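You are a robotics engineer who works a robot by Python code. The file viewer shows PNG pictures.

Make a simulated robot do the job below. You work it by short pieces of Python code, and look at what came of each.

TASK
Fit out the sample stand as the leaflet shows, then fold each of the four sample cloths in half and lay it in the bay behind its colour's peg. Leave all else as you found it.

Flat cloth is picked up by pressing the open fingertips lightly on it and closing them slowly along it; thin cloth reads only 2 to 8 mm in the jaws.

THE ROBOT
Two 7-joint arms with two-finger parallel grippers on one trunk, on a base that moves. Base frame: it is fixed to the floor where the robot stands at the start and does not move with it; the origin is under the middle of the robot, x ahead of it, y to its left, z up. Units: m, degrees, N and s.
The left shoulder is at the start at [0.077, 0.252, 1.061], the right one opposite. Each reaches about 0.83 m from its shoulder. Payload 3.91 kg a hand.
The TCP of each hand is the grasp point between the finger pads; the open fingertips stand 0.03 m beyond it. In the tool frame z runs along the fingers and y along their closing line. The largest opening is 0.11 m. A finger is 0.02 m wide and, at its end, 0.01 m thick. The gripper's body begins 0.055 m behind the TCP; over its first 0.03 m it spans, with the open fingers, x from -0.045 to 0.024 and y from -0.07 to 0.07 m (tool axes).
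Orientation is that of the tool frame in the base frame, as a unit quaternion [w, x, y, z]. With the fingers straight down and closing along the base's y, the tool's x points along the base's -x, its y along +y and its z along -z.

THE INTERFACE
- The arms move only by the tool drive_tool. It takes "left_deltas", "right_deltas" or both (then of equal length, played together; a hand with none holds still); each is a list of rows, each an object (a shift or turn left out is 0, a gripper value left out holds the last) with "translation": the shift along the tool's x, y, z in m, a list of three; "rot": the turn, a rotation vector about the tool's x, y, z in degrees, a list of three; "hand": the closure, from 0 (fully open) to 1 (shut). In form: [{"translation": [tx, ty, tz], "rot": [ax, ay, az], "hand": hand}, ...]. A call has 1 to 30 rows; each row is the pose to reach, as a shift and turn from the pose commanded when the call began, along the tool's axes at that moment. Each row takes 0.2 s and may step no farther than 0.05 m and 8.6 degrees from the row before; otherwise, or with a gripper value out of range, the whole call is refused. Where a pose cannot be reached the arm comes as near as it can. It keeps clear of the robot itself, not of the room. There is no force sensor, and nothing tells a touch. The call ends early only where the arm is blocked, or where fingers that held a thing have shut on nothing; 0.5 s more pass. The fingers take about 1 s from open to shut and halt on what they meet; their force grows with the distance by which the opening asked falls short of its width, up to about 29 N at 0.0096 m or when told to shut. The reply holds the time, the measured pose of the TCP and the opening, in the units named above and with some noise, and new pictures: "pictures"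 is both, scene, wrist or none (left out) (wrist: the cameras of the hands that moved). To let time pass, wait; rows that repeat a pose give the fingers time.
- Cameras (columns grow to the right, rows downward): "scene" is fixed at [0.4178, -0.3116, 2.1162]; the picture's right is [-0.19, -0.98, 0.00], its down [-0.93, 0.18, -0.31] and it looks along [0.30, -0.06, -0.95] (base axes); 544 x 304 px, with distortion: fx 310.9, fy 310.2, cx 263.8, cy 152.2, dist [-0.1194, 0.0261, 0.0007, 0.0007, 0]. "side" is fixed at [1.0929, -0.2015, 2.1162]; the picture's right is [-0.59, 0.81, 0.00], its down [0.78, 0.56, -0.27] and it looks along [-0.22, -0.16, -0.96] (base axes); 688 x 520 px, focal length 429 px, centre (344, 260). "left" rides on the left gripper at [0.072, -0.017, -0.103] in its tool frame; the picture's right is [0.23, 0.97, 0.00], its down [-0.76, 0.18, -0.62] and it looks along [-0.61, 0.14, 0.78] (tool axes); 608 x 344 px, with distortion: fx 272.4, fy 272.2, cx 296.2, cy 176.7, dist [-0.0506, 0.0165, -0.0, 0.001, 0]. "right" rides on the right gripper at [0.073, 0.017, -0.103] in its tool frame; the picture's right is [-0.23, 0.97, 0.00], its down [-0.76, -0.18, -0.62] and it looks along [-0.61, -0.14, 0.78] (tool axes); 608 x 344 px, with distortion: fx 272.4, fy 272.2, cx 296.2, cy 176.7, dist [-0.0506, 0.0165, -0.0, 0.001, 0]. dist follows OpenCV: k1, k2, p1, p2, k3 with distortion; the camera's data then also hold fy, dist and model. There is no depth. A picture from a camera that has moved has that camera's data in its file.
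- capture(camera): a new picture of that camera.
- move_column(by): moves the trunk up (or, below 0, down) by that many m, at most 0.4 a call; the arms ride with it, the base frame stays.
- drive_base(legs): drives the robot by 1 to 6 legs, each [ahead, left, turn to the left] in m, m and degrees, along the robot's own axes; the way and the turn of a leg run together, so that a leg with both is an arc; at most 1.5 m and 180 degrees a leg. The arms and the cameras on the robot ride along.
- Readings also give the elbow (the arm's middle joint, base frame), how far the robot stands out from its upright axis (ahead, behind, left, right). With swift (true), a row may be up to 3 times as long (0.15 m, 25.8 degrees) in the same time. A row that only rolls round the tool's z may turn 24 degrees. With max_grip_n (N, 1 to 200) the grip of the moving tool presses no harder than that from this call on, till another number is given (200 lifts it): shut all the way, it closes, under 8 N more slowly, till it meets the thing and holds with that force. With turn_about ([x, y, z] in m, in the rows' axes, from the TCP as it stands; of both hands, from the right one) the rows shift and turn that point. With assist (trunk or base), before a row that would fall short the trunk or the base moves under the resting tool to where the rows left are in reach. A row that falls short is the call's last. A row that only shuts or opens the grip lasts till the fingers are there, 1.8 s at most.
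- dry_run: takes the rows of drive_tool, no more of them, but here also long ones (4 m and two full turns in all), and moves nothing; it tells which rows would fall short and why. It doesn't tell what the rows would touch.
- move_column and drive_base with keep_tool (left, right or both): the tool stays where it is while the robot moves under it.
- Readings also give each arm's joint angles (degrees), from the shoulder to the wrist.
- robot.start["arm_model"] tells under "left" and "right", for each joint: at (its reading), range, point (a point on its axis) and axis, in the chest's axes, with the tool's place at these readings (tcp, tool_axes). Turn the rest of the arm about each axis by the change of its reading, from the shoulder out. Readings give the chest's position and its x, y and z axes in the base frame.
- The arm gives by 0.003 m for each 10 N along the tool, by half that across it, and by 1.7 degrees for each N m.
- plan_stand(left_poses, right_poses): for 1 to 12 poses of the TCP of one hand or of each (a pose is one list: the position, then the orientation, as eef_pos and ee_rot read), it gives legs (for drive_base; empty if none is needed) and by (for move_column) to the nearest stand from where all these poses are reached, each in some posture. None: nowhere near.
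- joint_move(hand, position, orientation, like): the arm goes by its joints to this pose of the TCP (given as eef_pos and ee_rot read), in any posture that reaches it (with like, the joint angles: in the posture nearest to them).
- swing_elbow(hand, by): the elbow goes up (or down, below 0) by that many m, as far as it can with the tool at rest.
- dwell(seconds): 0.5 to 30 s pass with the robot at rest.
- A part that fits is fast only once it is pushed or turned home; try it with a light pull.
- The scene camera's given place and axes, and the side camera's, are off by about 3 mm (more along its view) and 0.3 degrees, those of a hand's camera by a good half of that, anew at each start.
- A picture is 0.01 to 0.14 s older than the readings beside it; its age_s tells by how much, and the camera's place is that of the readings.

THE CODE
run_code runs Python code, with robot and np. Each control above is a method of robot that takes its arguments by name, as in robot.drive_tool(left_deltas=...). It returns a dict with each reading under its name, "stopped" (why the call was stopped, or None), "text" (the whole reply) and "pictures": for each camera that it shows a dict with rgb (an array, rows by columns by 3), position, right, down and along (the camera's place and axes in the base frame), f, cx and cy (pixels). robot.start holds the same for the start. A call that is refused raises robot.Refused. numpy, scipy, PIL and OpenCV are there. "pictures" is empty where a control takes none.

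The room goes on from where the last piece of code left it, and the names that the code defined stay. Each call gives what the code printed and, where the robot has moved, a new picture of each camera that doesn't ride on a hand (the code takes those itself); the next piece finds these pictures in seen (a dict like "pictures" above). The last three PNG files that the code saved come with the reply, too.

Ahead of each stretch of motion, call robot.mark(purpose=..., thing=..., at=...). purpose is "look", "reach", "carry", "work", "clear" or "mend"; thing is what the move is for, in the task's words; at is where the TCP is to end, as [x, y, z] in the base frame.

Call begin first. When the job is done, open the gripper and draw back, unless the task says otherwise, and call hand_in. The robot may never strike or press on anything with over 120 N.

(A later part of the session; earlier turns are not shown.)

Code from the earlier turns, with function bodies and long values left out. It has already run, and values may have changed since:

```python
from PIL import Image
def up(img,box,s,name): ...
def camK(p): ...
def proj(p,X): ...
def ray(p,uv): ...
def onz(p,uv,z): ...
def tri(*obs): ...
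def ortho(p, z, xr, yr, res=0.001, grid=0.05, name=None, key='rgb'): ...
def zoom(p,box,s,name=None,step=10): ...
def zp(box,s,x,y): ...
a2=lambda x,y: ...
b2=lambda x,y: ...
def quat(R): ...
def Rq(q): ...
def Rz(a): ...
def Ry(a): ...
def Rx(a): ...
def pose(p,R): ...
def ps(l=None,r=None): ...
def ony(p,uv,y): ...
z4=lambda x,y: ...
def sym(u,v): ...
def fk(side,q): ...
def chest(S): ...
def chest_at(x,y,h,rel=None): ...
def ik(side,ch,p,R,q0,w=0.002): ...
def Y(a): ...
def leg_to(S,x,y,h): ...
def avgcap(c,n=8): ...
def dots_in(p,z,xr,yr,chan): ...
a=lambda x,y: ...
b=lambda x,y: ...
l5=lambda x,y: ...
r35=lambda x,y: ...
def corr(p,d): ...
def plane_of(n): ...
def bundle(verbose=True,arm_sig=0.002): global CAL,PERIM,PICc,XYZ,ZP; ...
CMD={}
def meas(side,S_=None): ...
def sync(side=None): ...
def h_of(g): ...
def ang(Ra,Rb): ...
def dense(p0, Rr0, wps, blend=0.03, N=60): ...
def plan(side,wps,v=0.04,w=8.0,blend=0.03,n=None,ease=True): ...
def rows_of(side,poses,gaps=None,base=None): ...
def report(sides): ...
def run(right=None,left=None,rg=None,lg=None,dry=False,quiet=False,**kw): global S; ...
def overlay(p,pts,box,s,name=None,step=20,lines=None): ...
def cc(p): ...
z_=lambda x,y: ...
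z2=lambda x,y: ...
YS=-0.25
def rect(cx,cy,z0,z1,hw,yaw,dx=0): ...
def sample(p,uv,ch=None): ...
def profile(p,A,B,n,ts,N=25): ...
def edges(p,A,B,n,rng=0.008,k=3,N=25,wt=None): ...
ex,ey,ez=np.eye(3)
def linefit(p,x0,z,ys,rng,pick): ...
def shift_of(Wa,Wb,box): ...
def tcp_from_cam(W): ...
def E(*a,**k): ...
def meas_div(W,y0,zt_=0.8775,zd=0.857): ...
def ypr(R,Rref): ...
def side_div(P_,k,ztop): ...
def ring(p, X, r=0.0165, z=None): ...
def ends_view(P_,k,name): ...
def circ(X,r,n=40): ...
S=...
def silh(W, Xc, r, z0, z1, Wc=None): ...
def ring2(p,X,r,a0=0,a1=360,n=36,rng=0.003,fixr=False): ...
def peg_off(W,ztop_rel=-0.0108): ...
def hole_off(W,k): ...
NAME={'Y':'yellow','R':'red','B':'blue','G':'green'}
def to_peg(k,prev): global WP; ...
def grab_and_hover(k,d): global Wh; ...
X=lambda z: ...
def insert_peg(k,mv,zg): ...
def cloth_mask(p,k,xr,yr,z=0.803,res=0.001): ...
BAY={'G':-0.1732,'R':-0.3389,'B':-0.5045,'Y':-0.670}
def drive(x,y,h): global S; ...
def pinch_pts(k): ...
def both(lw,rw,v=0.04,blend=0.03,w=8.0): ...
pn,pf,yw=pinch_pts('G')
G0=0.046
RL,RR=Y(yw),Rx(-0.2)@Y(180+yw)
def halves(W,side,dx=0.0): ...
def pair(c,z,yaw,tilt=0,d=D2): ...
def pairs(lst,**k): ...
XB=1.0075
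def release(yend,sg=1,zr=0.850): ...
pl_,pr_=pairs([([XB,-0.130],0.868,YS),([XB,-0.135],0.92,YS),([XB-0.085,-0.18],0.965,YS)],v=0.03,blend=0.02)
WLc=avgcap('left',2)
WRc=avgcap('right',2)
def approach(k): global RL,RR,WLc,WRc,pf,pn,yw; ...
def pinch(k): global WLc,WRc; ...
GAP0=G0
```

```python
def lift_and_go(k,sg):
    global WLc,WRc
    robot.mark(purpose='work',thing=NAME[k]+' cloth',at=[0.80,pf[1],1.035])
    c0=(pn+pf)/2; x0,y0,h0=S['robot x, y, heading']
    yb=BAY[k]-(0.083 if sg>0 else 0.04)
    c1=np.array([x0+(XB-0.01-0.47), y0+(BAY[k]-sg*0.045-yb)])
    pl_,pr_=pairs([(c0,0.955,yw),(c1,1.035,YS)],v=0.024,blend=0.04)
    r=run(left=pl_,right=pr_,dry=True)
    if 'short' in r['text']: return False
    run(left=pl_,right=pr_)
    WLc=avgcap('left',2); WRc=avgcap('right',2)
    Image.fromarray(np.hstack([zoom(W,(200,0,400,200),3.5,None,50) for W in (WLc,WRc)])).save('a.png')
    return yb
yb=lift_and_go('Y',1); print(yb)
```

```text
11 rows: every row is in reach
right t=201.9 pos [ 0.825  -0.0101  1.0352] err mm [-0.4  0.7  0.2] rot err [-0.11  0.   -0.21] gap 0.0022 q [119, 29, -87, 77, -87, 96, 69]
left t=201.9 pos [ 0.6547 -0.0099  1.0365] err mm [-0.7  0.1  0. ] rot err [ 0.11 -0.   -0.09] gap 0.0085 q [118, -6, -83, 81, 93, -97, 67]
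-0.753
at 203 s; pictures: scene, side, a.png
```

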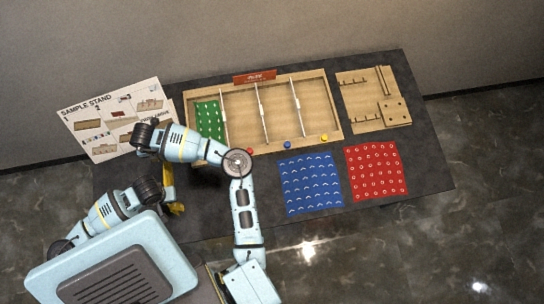

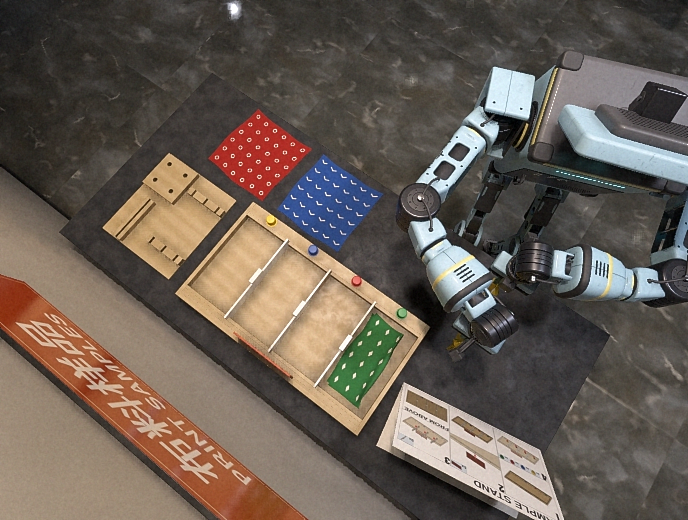

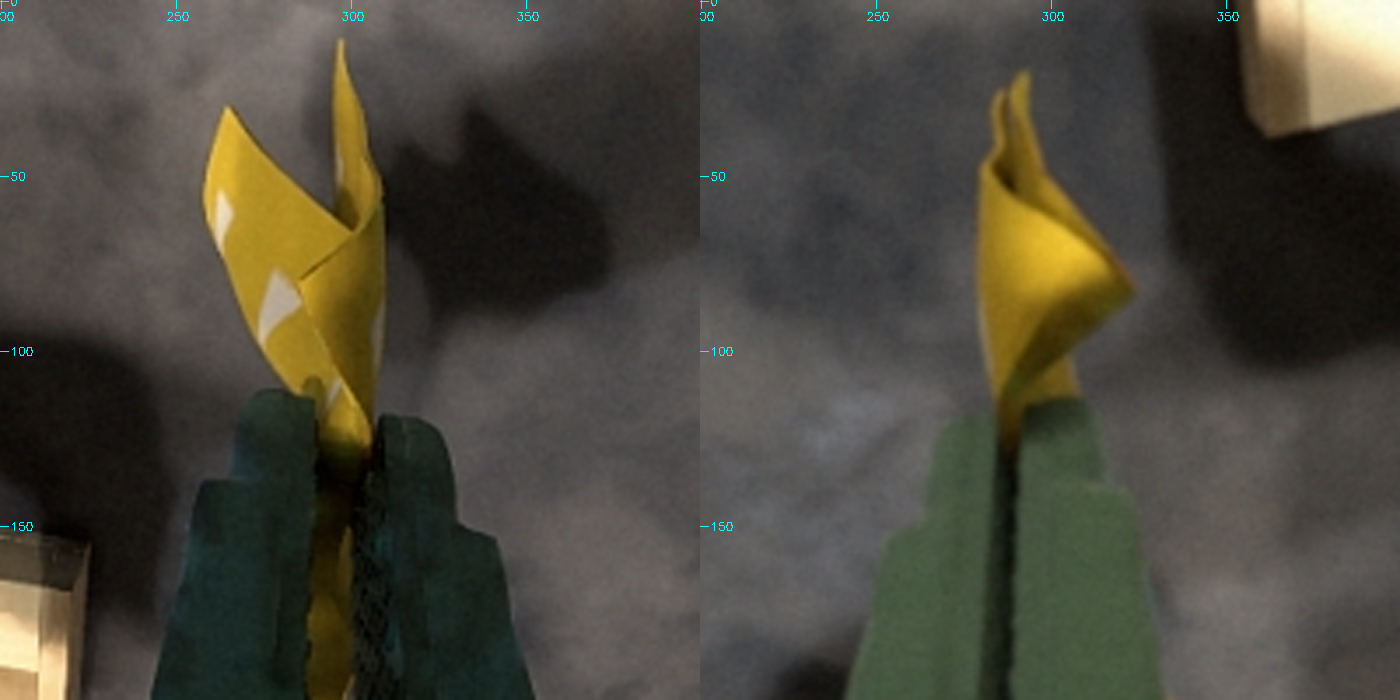

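```python
def bay_view(k,name):
    ortho(cc(avgcap('side',3)),0.81,(0.82,1.2),(BAY[k]-0.125,BAY[k]+0.125),res=0.0004,name=name,grid=0.02)
def carry_lay(k,sg,yb):
    global WLc,WRc
    b=BAY[k]
    robot.mark(purpose='carry',thing=NAME[k]+' cloth',at=[1.092,b+sg*0.036,0.85])
    x0,y0,h0=S['robot x, y, heading']; cn=(meas('left')[0]+meas('right')[0])[:2]/2
    drive(min(0.472,x0+XB-0.01-cn[0]),y0+b-sg*0.045-cn[1],h0)
    if S['stopped']: return
    pl_,pr_=pairs([([XB,b-sg*0.049],1.015,YS),([XB,b-sg*0.066],0.96,YS),([XB,b-sg*0.047],0.935,YS),([XB,b+sg*0.037],0.850,YS)],v=0.02,blend=0.015)
    r=run(left=pl_,right=pr_,dry=True)
    if 'short' in r['text']: return
    run(left=pl_,right=pr_)
    WLc=avgcap('left',2); WRc=avgcap('right',2)
    Image.fromarray(np.vstack([zoom(W,(0,0,608,240),2.3,None,50) for W in (WLc,WRc)])).save('a.png')
    bay_view(k,'b.png')
carry_lay('Y',1,yb)
```

```text
base [0.4689, -0.7587, 20.7] None [0.9128, -0.7201, 1.0361] [1.0827, -0.7198, 1.0346] 0.0085 0.0022
13 rows: every row is in reach
right t=213.1 pos [ 1.0917 -0.6336  0.8504] err mm [-0.8 -0.2  0.4] rot err [ 0.    0.   -0.09] gap 0.0022 q [103, 11, -92, 53, -96, 80, 64]
left t=213.1 pos [ 0.9223 -0.6317  0.851 ] err mm [-0.2  0.9 -0.5] rot err [ 0.11 -0.    0.02] gap 0.0085 q [102, 5, -96, 84, 79, -82, 59]
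at 213 s; pictures: scene, side, a.png, b.png
```

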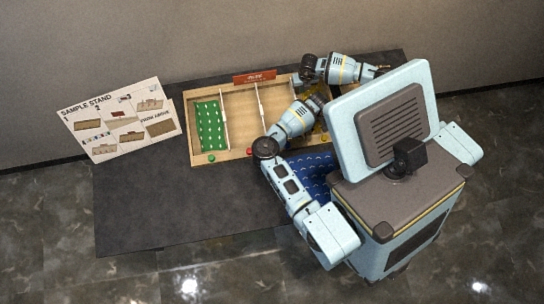

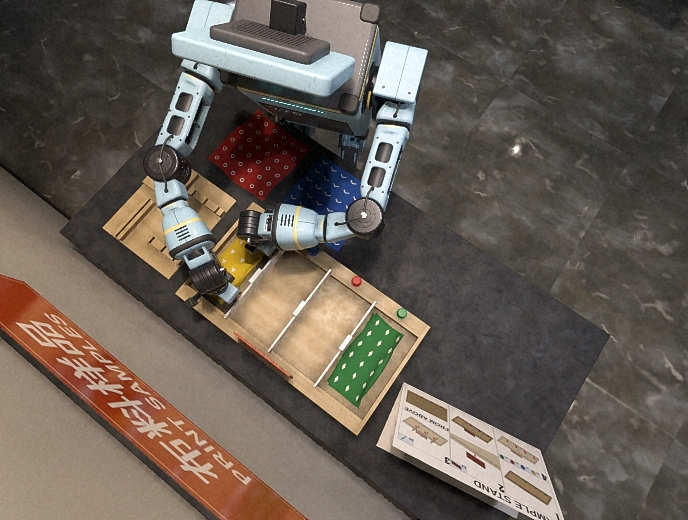

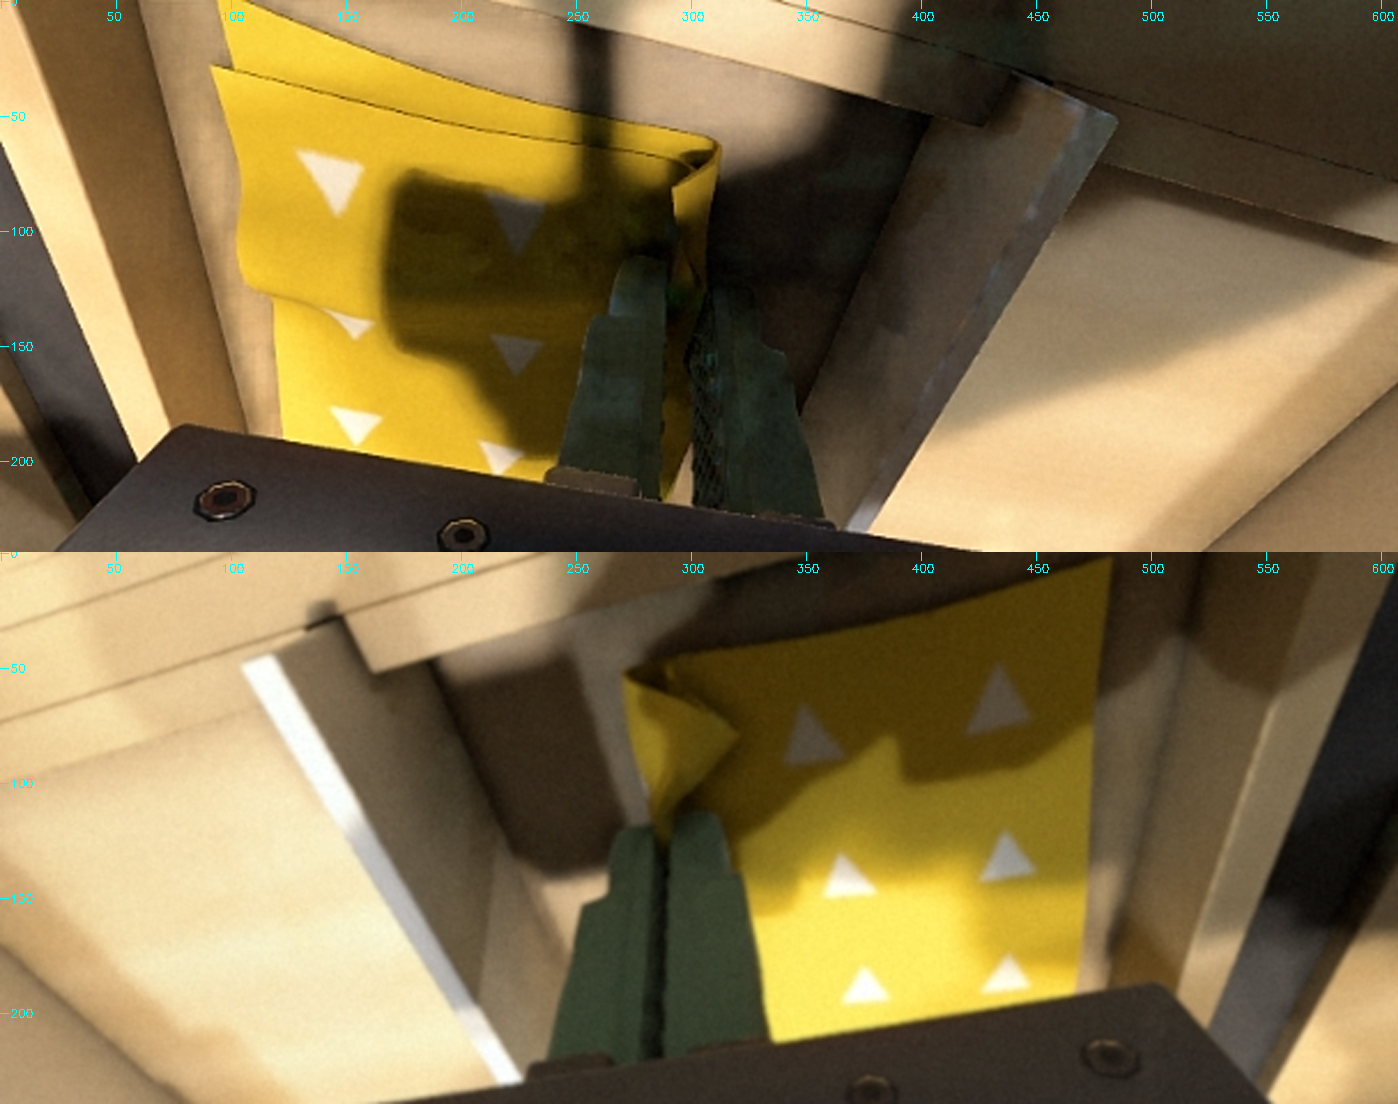

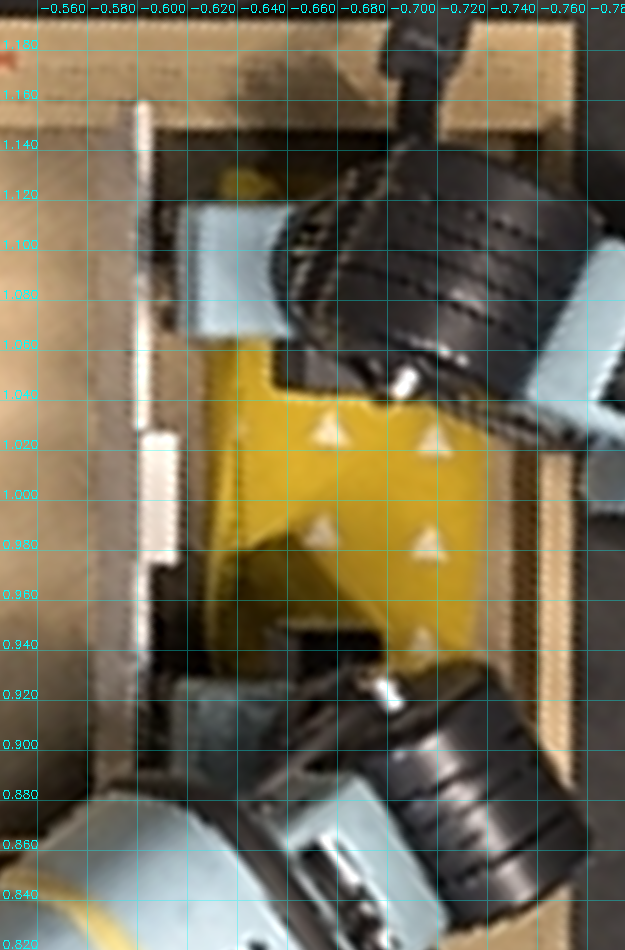

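```python
def let_go(k,sg):
    global WLc,WRc
    b=BAY[k]
    robot.mark(purpose='clear',thing=NAME[k]+' cloth',at=[1.0,b,0.965])
    release(b+sg*0.038)
    WLc=avgcap('left',2); WRc=avgcap('right',2)
    Image.fromarray(np.hstack([zoom(W,(200,0,400,200),3.5,None,50) for W in (WLc,WRc)])).save('a.png')
    pl_,pr_=pairs([([XB,b+sg*0.043],0.868,YS),([XB,b+sg*0.038],0.925,YS),([XB-0.085,b-0.007],0.965,YS)],v=0.03,blend=0.02)
    g=[0.02,0.02,0.02,0.02,0.033,G0]
    run(left=pl_,right=pr_,lg=g,rg=g)
    WLc=avgcap('left',2); WRc=avgcap('right',2)
    Image.fromarray(np.vstack([zoom(W,(150,0,450,220),3,None,50) for W in (WLc,WRc)])).save('b.png')
    bay_view(k,'c.png')
let_go('Y',1)
```

```text
right t=213.9 pos [ 1.0922 -0.6321  0.8498] err mm [-0.3  0.3 -0.2] rot err [ 0.    0.   -0.09] gap 0.0202 q [103, 10, -92, 52, -96, 80, 63]
left t=213.9 pos [ 0.9223 -0.6318  0.851 ] err mm [-0.2 -0.2 -0.5] rot err [ 0.11 -0.    0.02] gap 0.0203 q [102, 5, -96, 84, 79, -82, 59]
right t=216.2 pos [ 1.0073 -0.6776  0.9648] err mm [-0.2 -0.2 -0.2] rot err [ 0.12  0.23 -0.09] gap 0.0457 q [112, 27, -88, 90, -92, 91, 85]
left t=216.2 pos [ 0.837  -0.6764  0.9658] err mm [-0.5  0.2 -0.7] rot err [ 0.11 -0.23  0.02] gap 0.0463 q [112, 6, -89, 105, 88, -92, 79]
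at 216 s; pictures: scene, side, a.png, b.png, c.png
```

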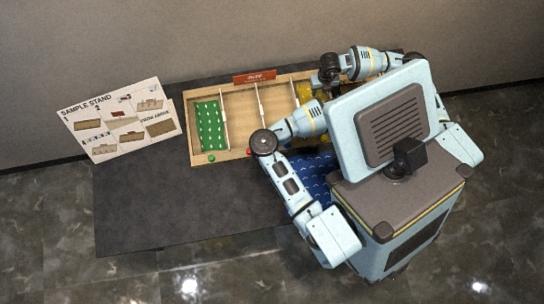

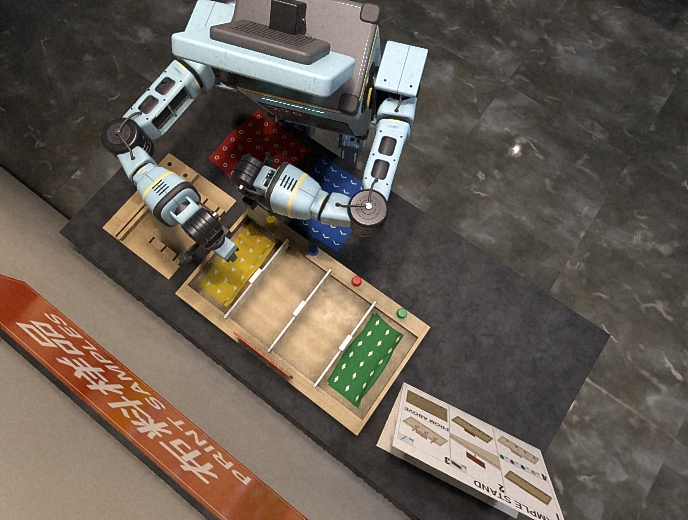

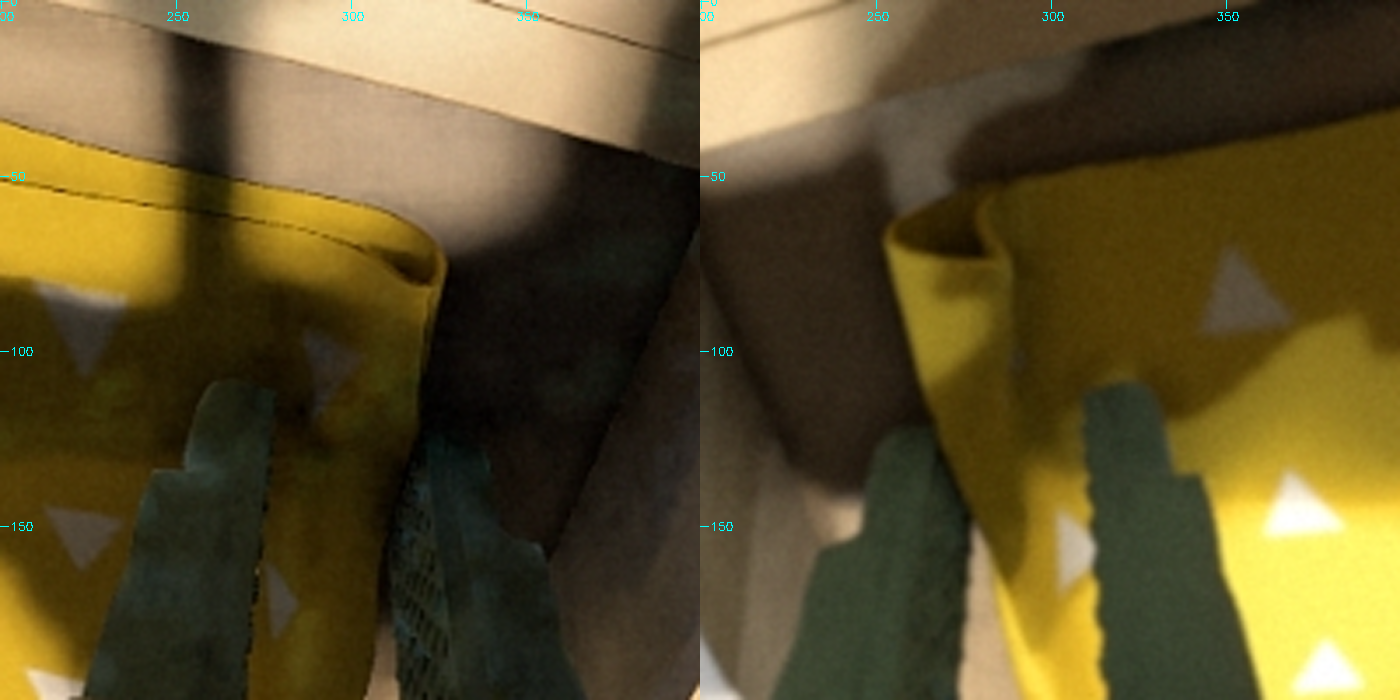

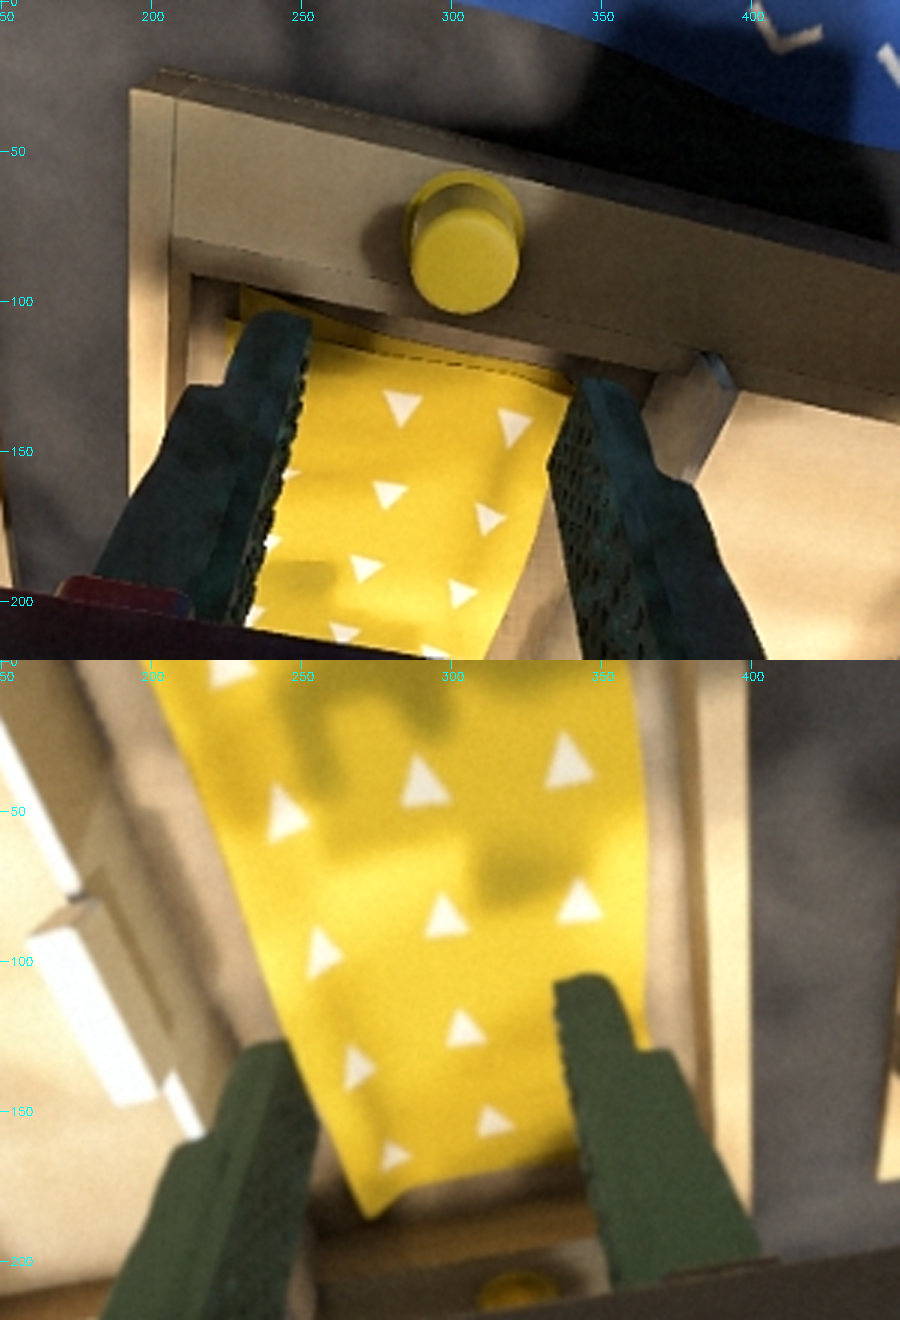

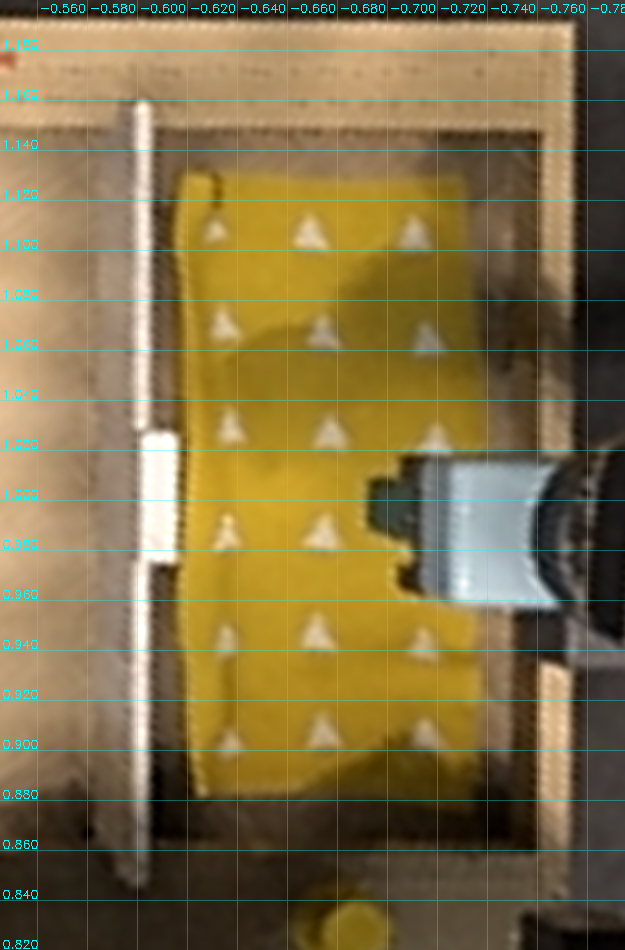

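```python
approach('R'); bay_view('Y','b.png')
```

```text
base [0.211, -0.9476, 20.6] None [0.576, -0.8698, 0.9662] [0.745, -0.8704, 0.965] 0.0463 0.0457
8 rows: every row is in reach
right t=220.7 pos [ 0.75   -0.8769  0.8298] err mm [ 0.7 -0.5  1.3] rot err [0.   0.   0.14] gap 0.0457 q [100, 25, -93, 85, -102, 80, 85]
left t=220.7 pos [ 0.5802 -0.8652  0.8332] err mm [0.5 0.2 2. ] rot err [ 0.23 -0.12  0.26] gap 0.0464 q [100, 6, -100, 99, 74, -82, 72]
at 221 s; pictures: scene, side, a.png, b.png
```

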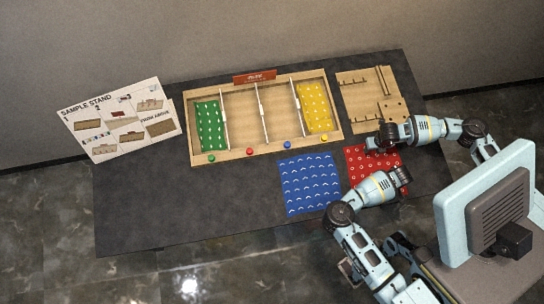

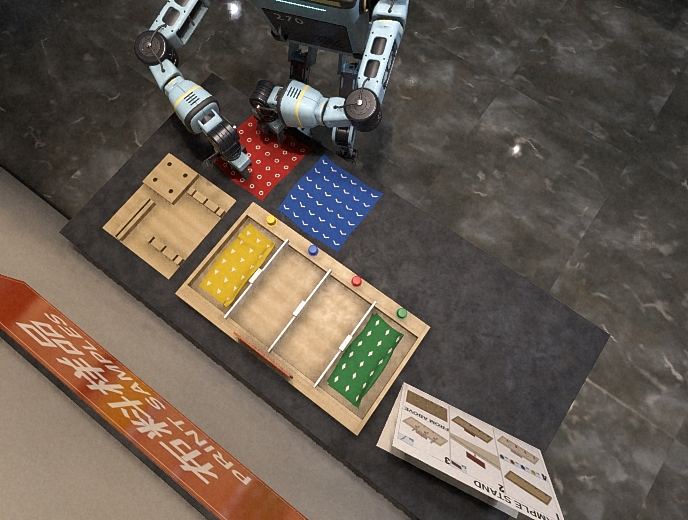

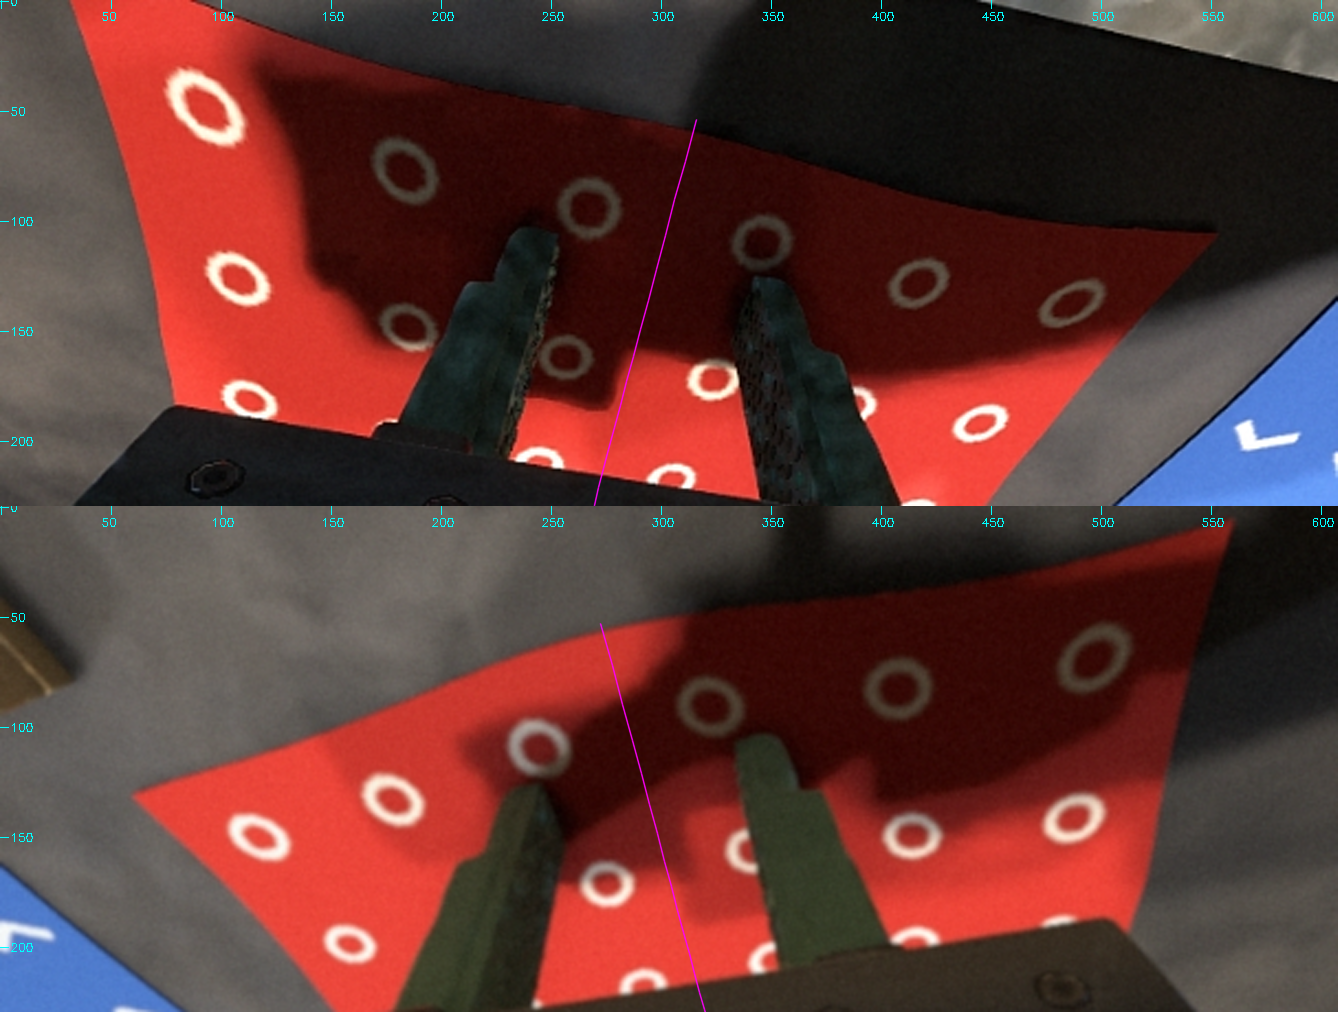

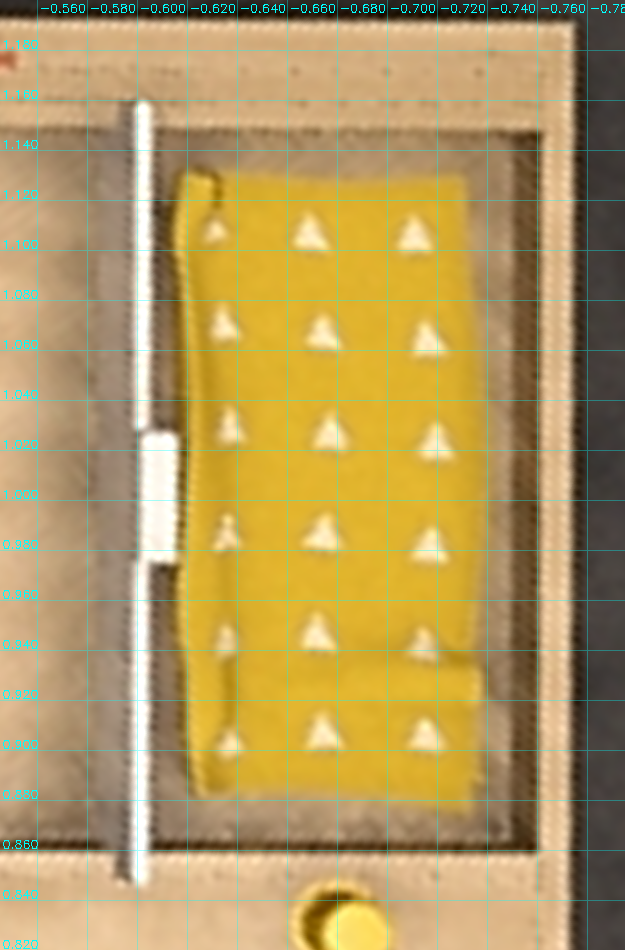

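```python
def halves(W,side,k=None):
    w=cc(W); p,R=meas(side); e=R[:,1]*np.sign(R[1,1]); u=np.cross(e,ez); out=[]
    for sg in (1,-1):
        c=np.array([p[0],p[1],0.8025])+sg*e*0.108; ts=np.linspace(-0.03,0.03,241)
        pr=profile(w,c-u*0.002,c+u*0.002,sg*e,ts,5); ch=pr/(pr.sum(1,keepdims=True)+6)
        d=np.linalg.norm(ch-ch[-8:].mean(0),axis=1); i=np.nonzero(d>0.5*np.percentile(d,90))[0]
        out.append(round(108+float(ts[i.max()])*1000,1))
    return out
pinch('R')
```

```text
right t=230.5 pos [ 0.7501 -0.8765  0.8298] err mm [ 0.8 -0.1  1.7] rot err [-0.12 -0.11  0.03] gap 0.0022 q [100, 25, -93, 85, -102, 80, 85]
left t=230.5 pos [ 0.5803 -0.8644  0.833 ] err mm [0.6 1.  1.5] rot err [ 0.33 -0.35  0.14] gap 0.0041 q [100, 6, -100, 99, 74, -82, 72]
near (left,right) [109.2, 106.2] far [109.0, 108.8]
at 231 s; pictures: scene, side, a.png
```

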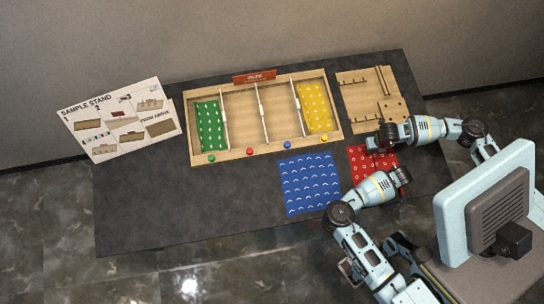

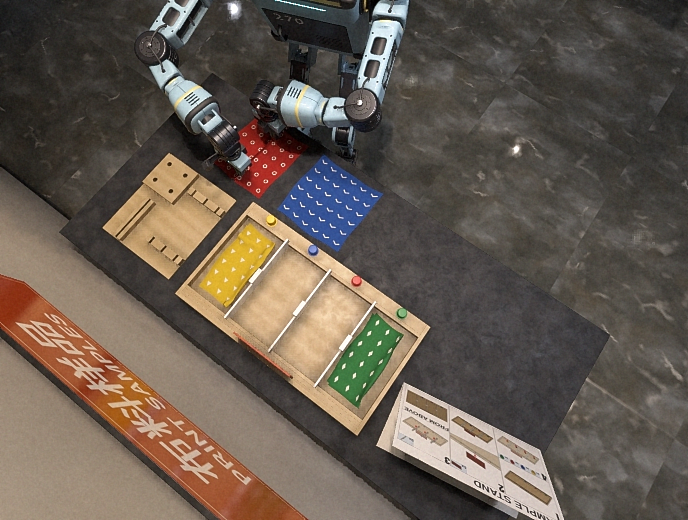

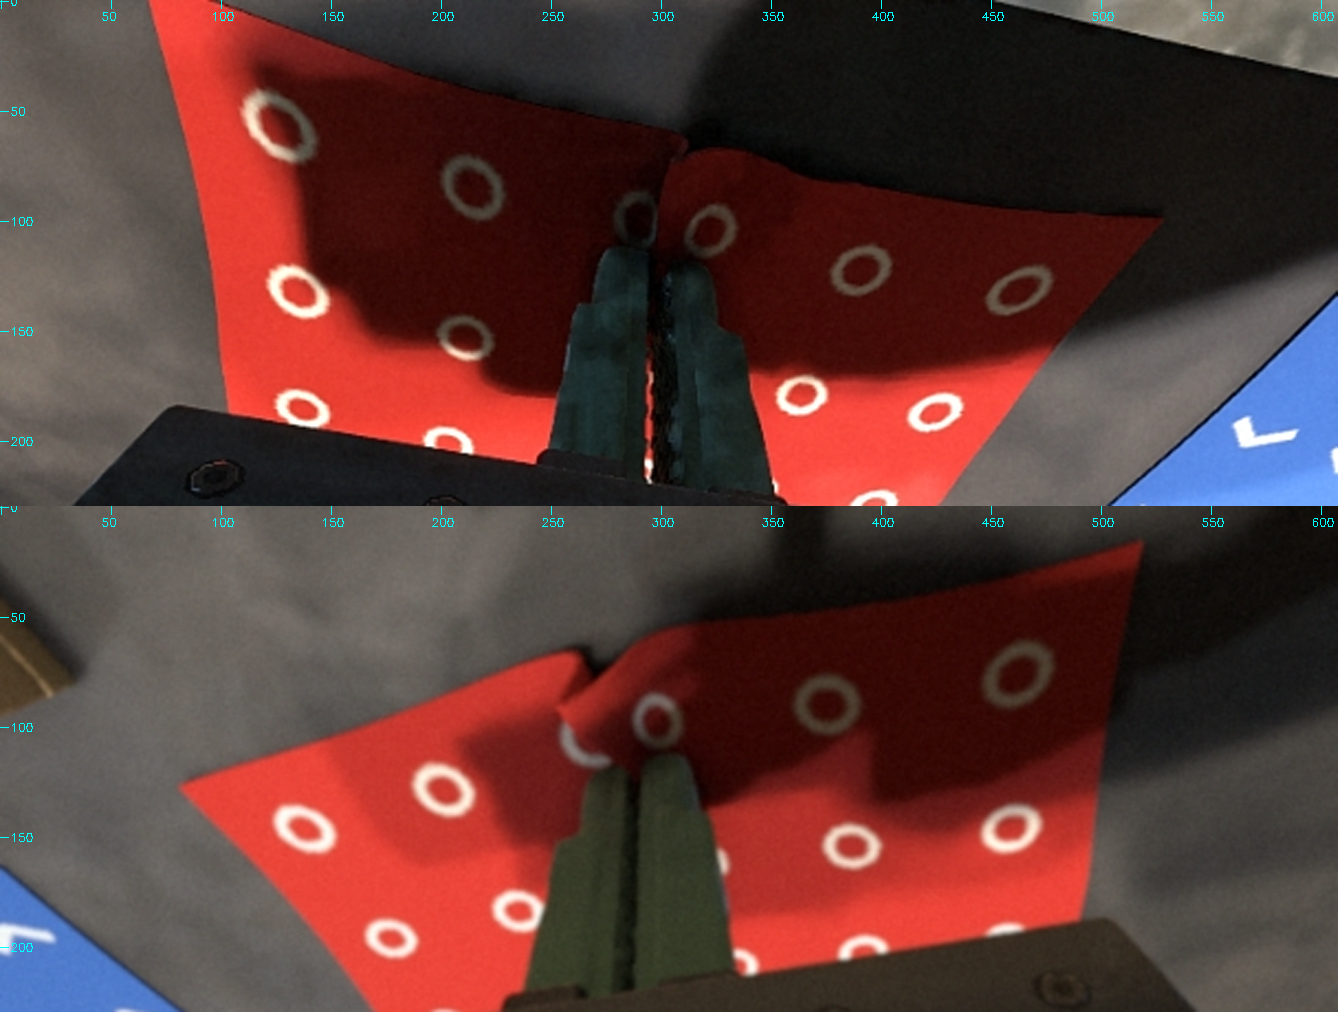

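```python
yb=lift_and_go('R',1); print(yb)
```

```text
11 rows: every row is in reach
right t=233.3 pos [ 0.8229 -0.9097  1.0347] err mm [-0.4  0.5 -0.3] rot err [-0.12 -0.34 -0.21] gap 0.0022 q [118, 28, -84, 76, -89, 98, 69]
left t=233.3 pos [ 0.6533 -0.9099  1.0362] err mm [-0.  -0.5 -0.3] rot err [-0.   -0.34  0.02] gap 0.002 q [118, -6, -83, 81, 92, -97, 66]
-0.4219
at 234 s; pictures: scene, side, a.png
```

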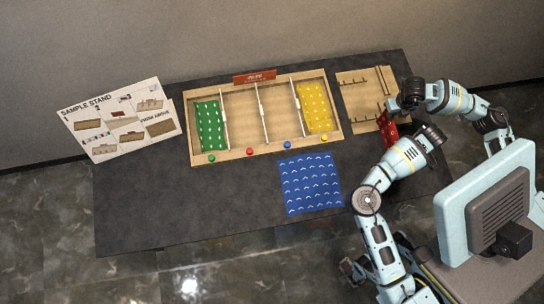

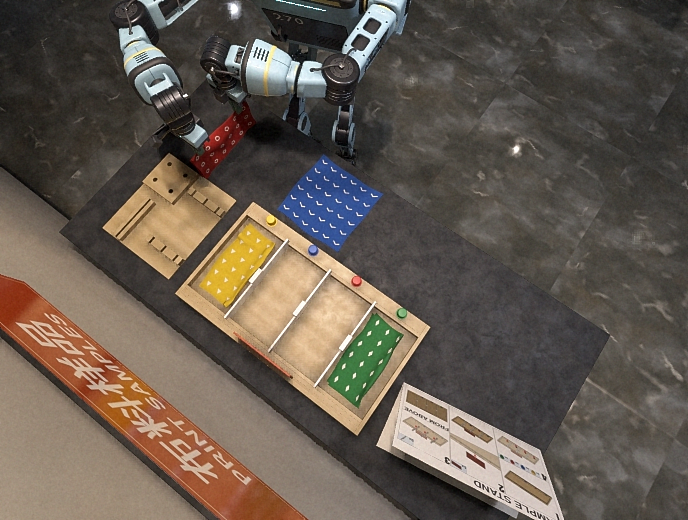

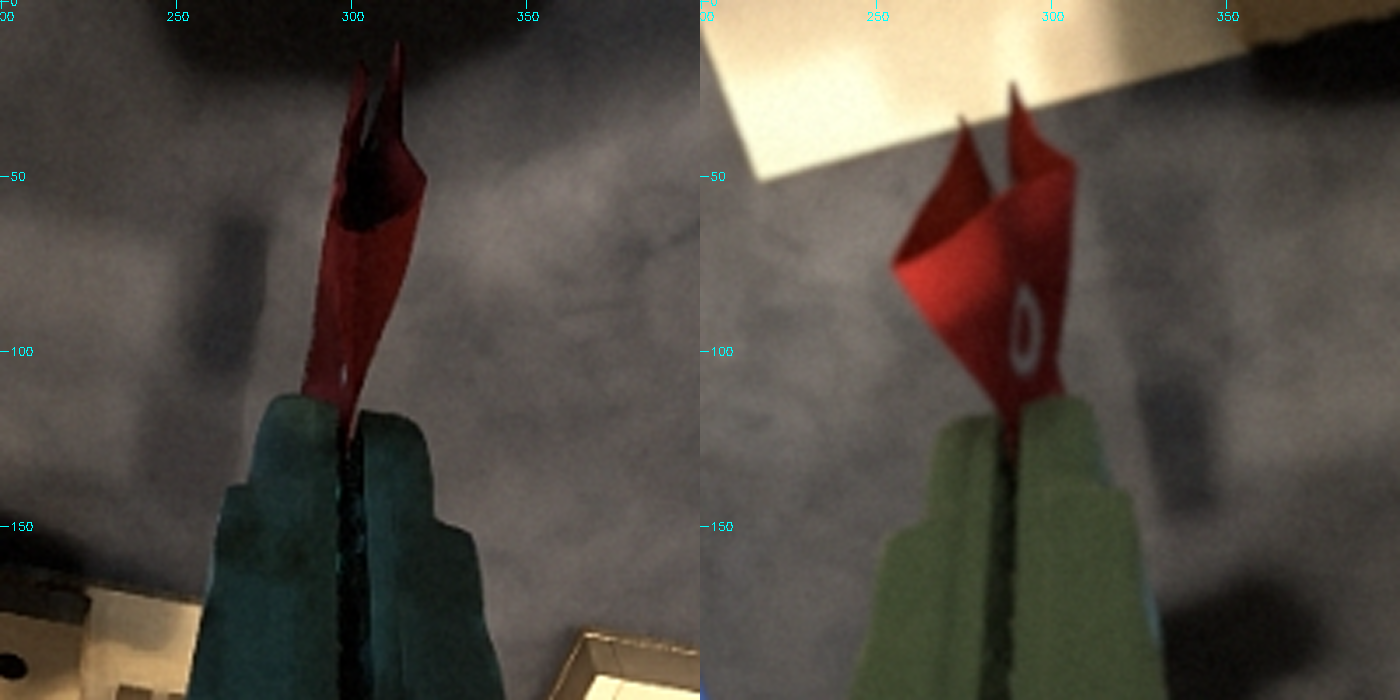

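```python
carry_lay('R',1,yb)
```

```text
base [0.4632, -0.4268, 20.8] None [0.9069, -0.3854, 1.0363] [1.0769, -0.3855, 1.035] 0.002 0.0022
13 rows: every row is in reach
right t=242.9 pos [ 1.0935 -0.3017  0.8502] err mm [1.  0.6 0.2] rot err [ 0.12  0.23 -0.09] gap 0.0022 q [102, 9, -89, 49, -98, 81, 61]
left t=242.9 pos [ 0.9225 -0.301   0.8513] err mm [-0.   0.5 -0.2] rot err [-0.   -0.11  0.02] gap 0.002 q [103, 5, -96, 82, 80, -81, 58]
at 243 s; pictures: scene, side, a.png, b.png
```

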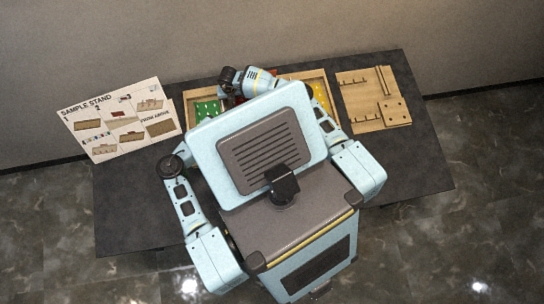

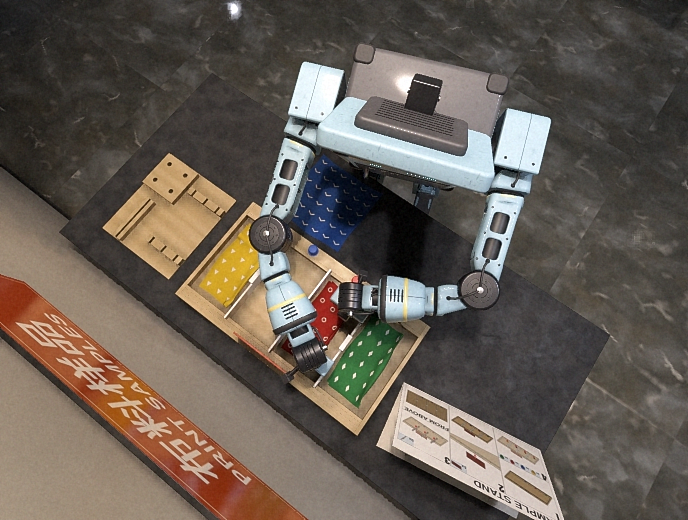

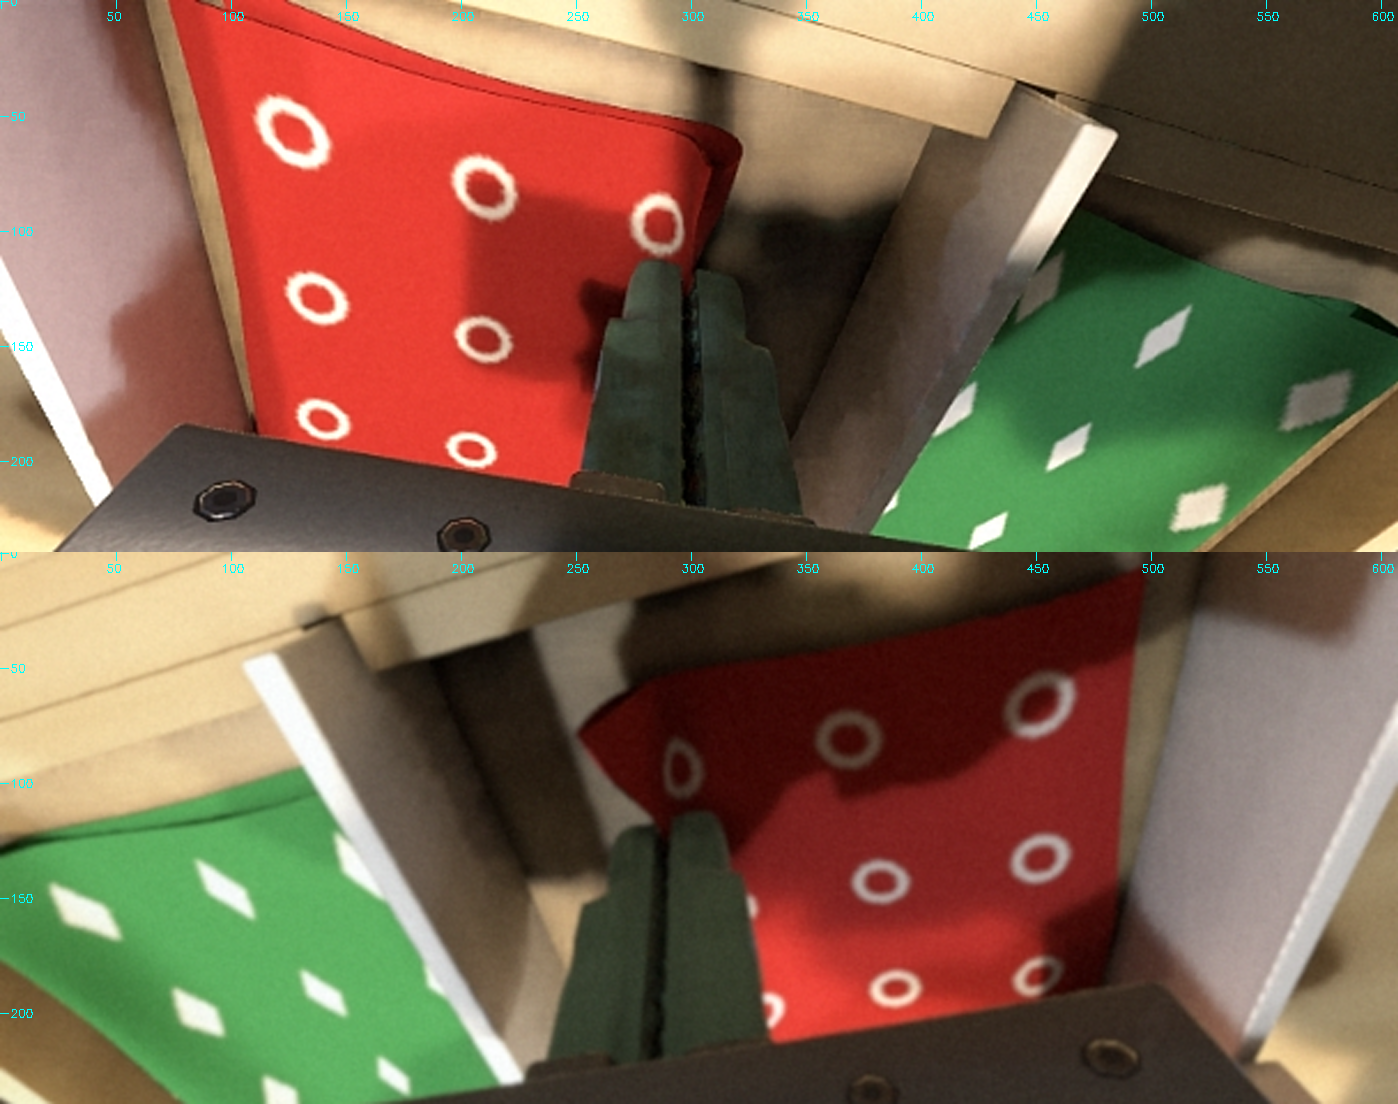

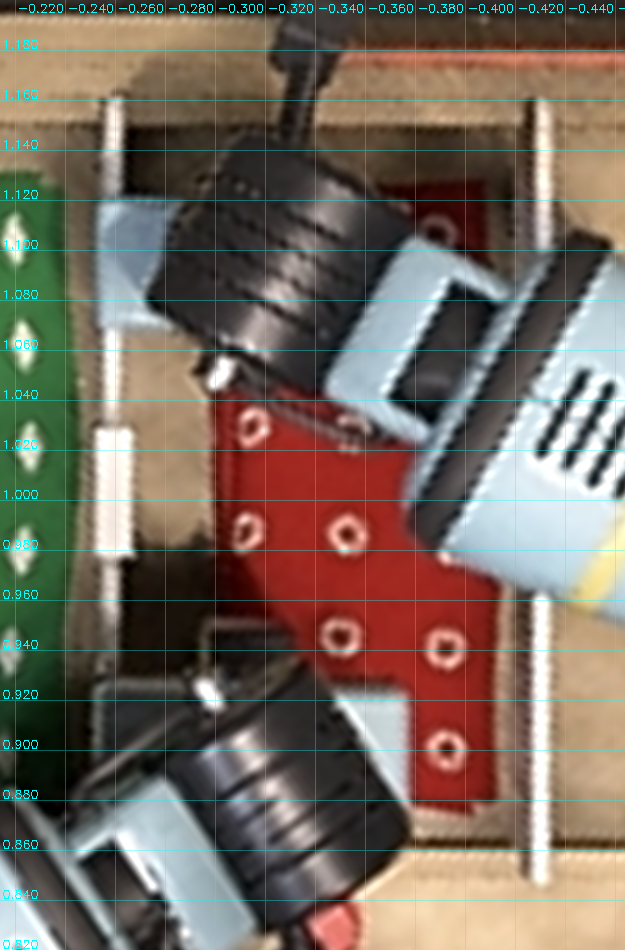

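```python
let_go('R',1)
import shutil; shutil.copy('b.png','d.png')
if S['left_finger_gap']>0.04 and not S['stopped']:
    m,_=cloth_mask(cc(avgcap('side',2)),'R',(0.85,1.17),(-0.45,-0.23),z=0.81); r_,c_=np.nonzero(m); print('red x',1.17-r_.max()*.001,1.17-r_.min()*.001,'y',-0.23-c_.max()*.001,-0.23-c_.min()*.001)
```

```text
right t=244.0 pos [ 1.0935 -0.3008  0.8498] err mm [ 1.   0.5 -0.2] rot err [ 0.12  0.23 -0.09] gap 0.0202 q [102, 9, -89, 49, -98, 81, 61]
left t=244.0 pos [ 0.9225 -0.2999  0.8506] err mm [-0.   0.6 -0.9] rot err [-0.   -0.11  0.14] gap 0.02 q [103, 5, -96, 82, 80, -81, 58]
right t=245.9 pos [ 1.0084 -0.3461  0.9647] err mm [ 0.9  0.2 -0.3] rot err [-0.   -0.11 -0.09] gap 0.0455 q [110, 26, -86, 89, -94, 93, 83]
left t=245.9 pos [ 0.8381 -0.3442  0.9658] err mm [ 0.6  1.3 -0.7] rot err [0.   0.   0.02] gap 0.0461 q [112, 6, -89, 104, 88, -92, 77]
red x 0.875 1.131 y -0.41200000000000003 -0.28900000000000003
at 246 s; pictures: scene, side, b.png, c.png, d.png
```

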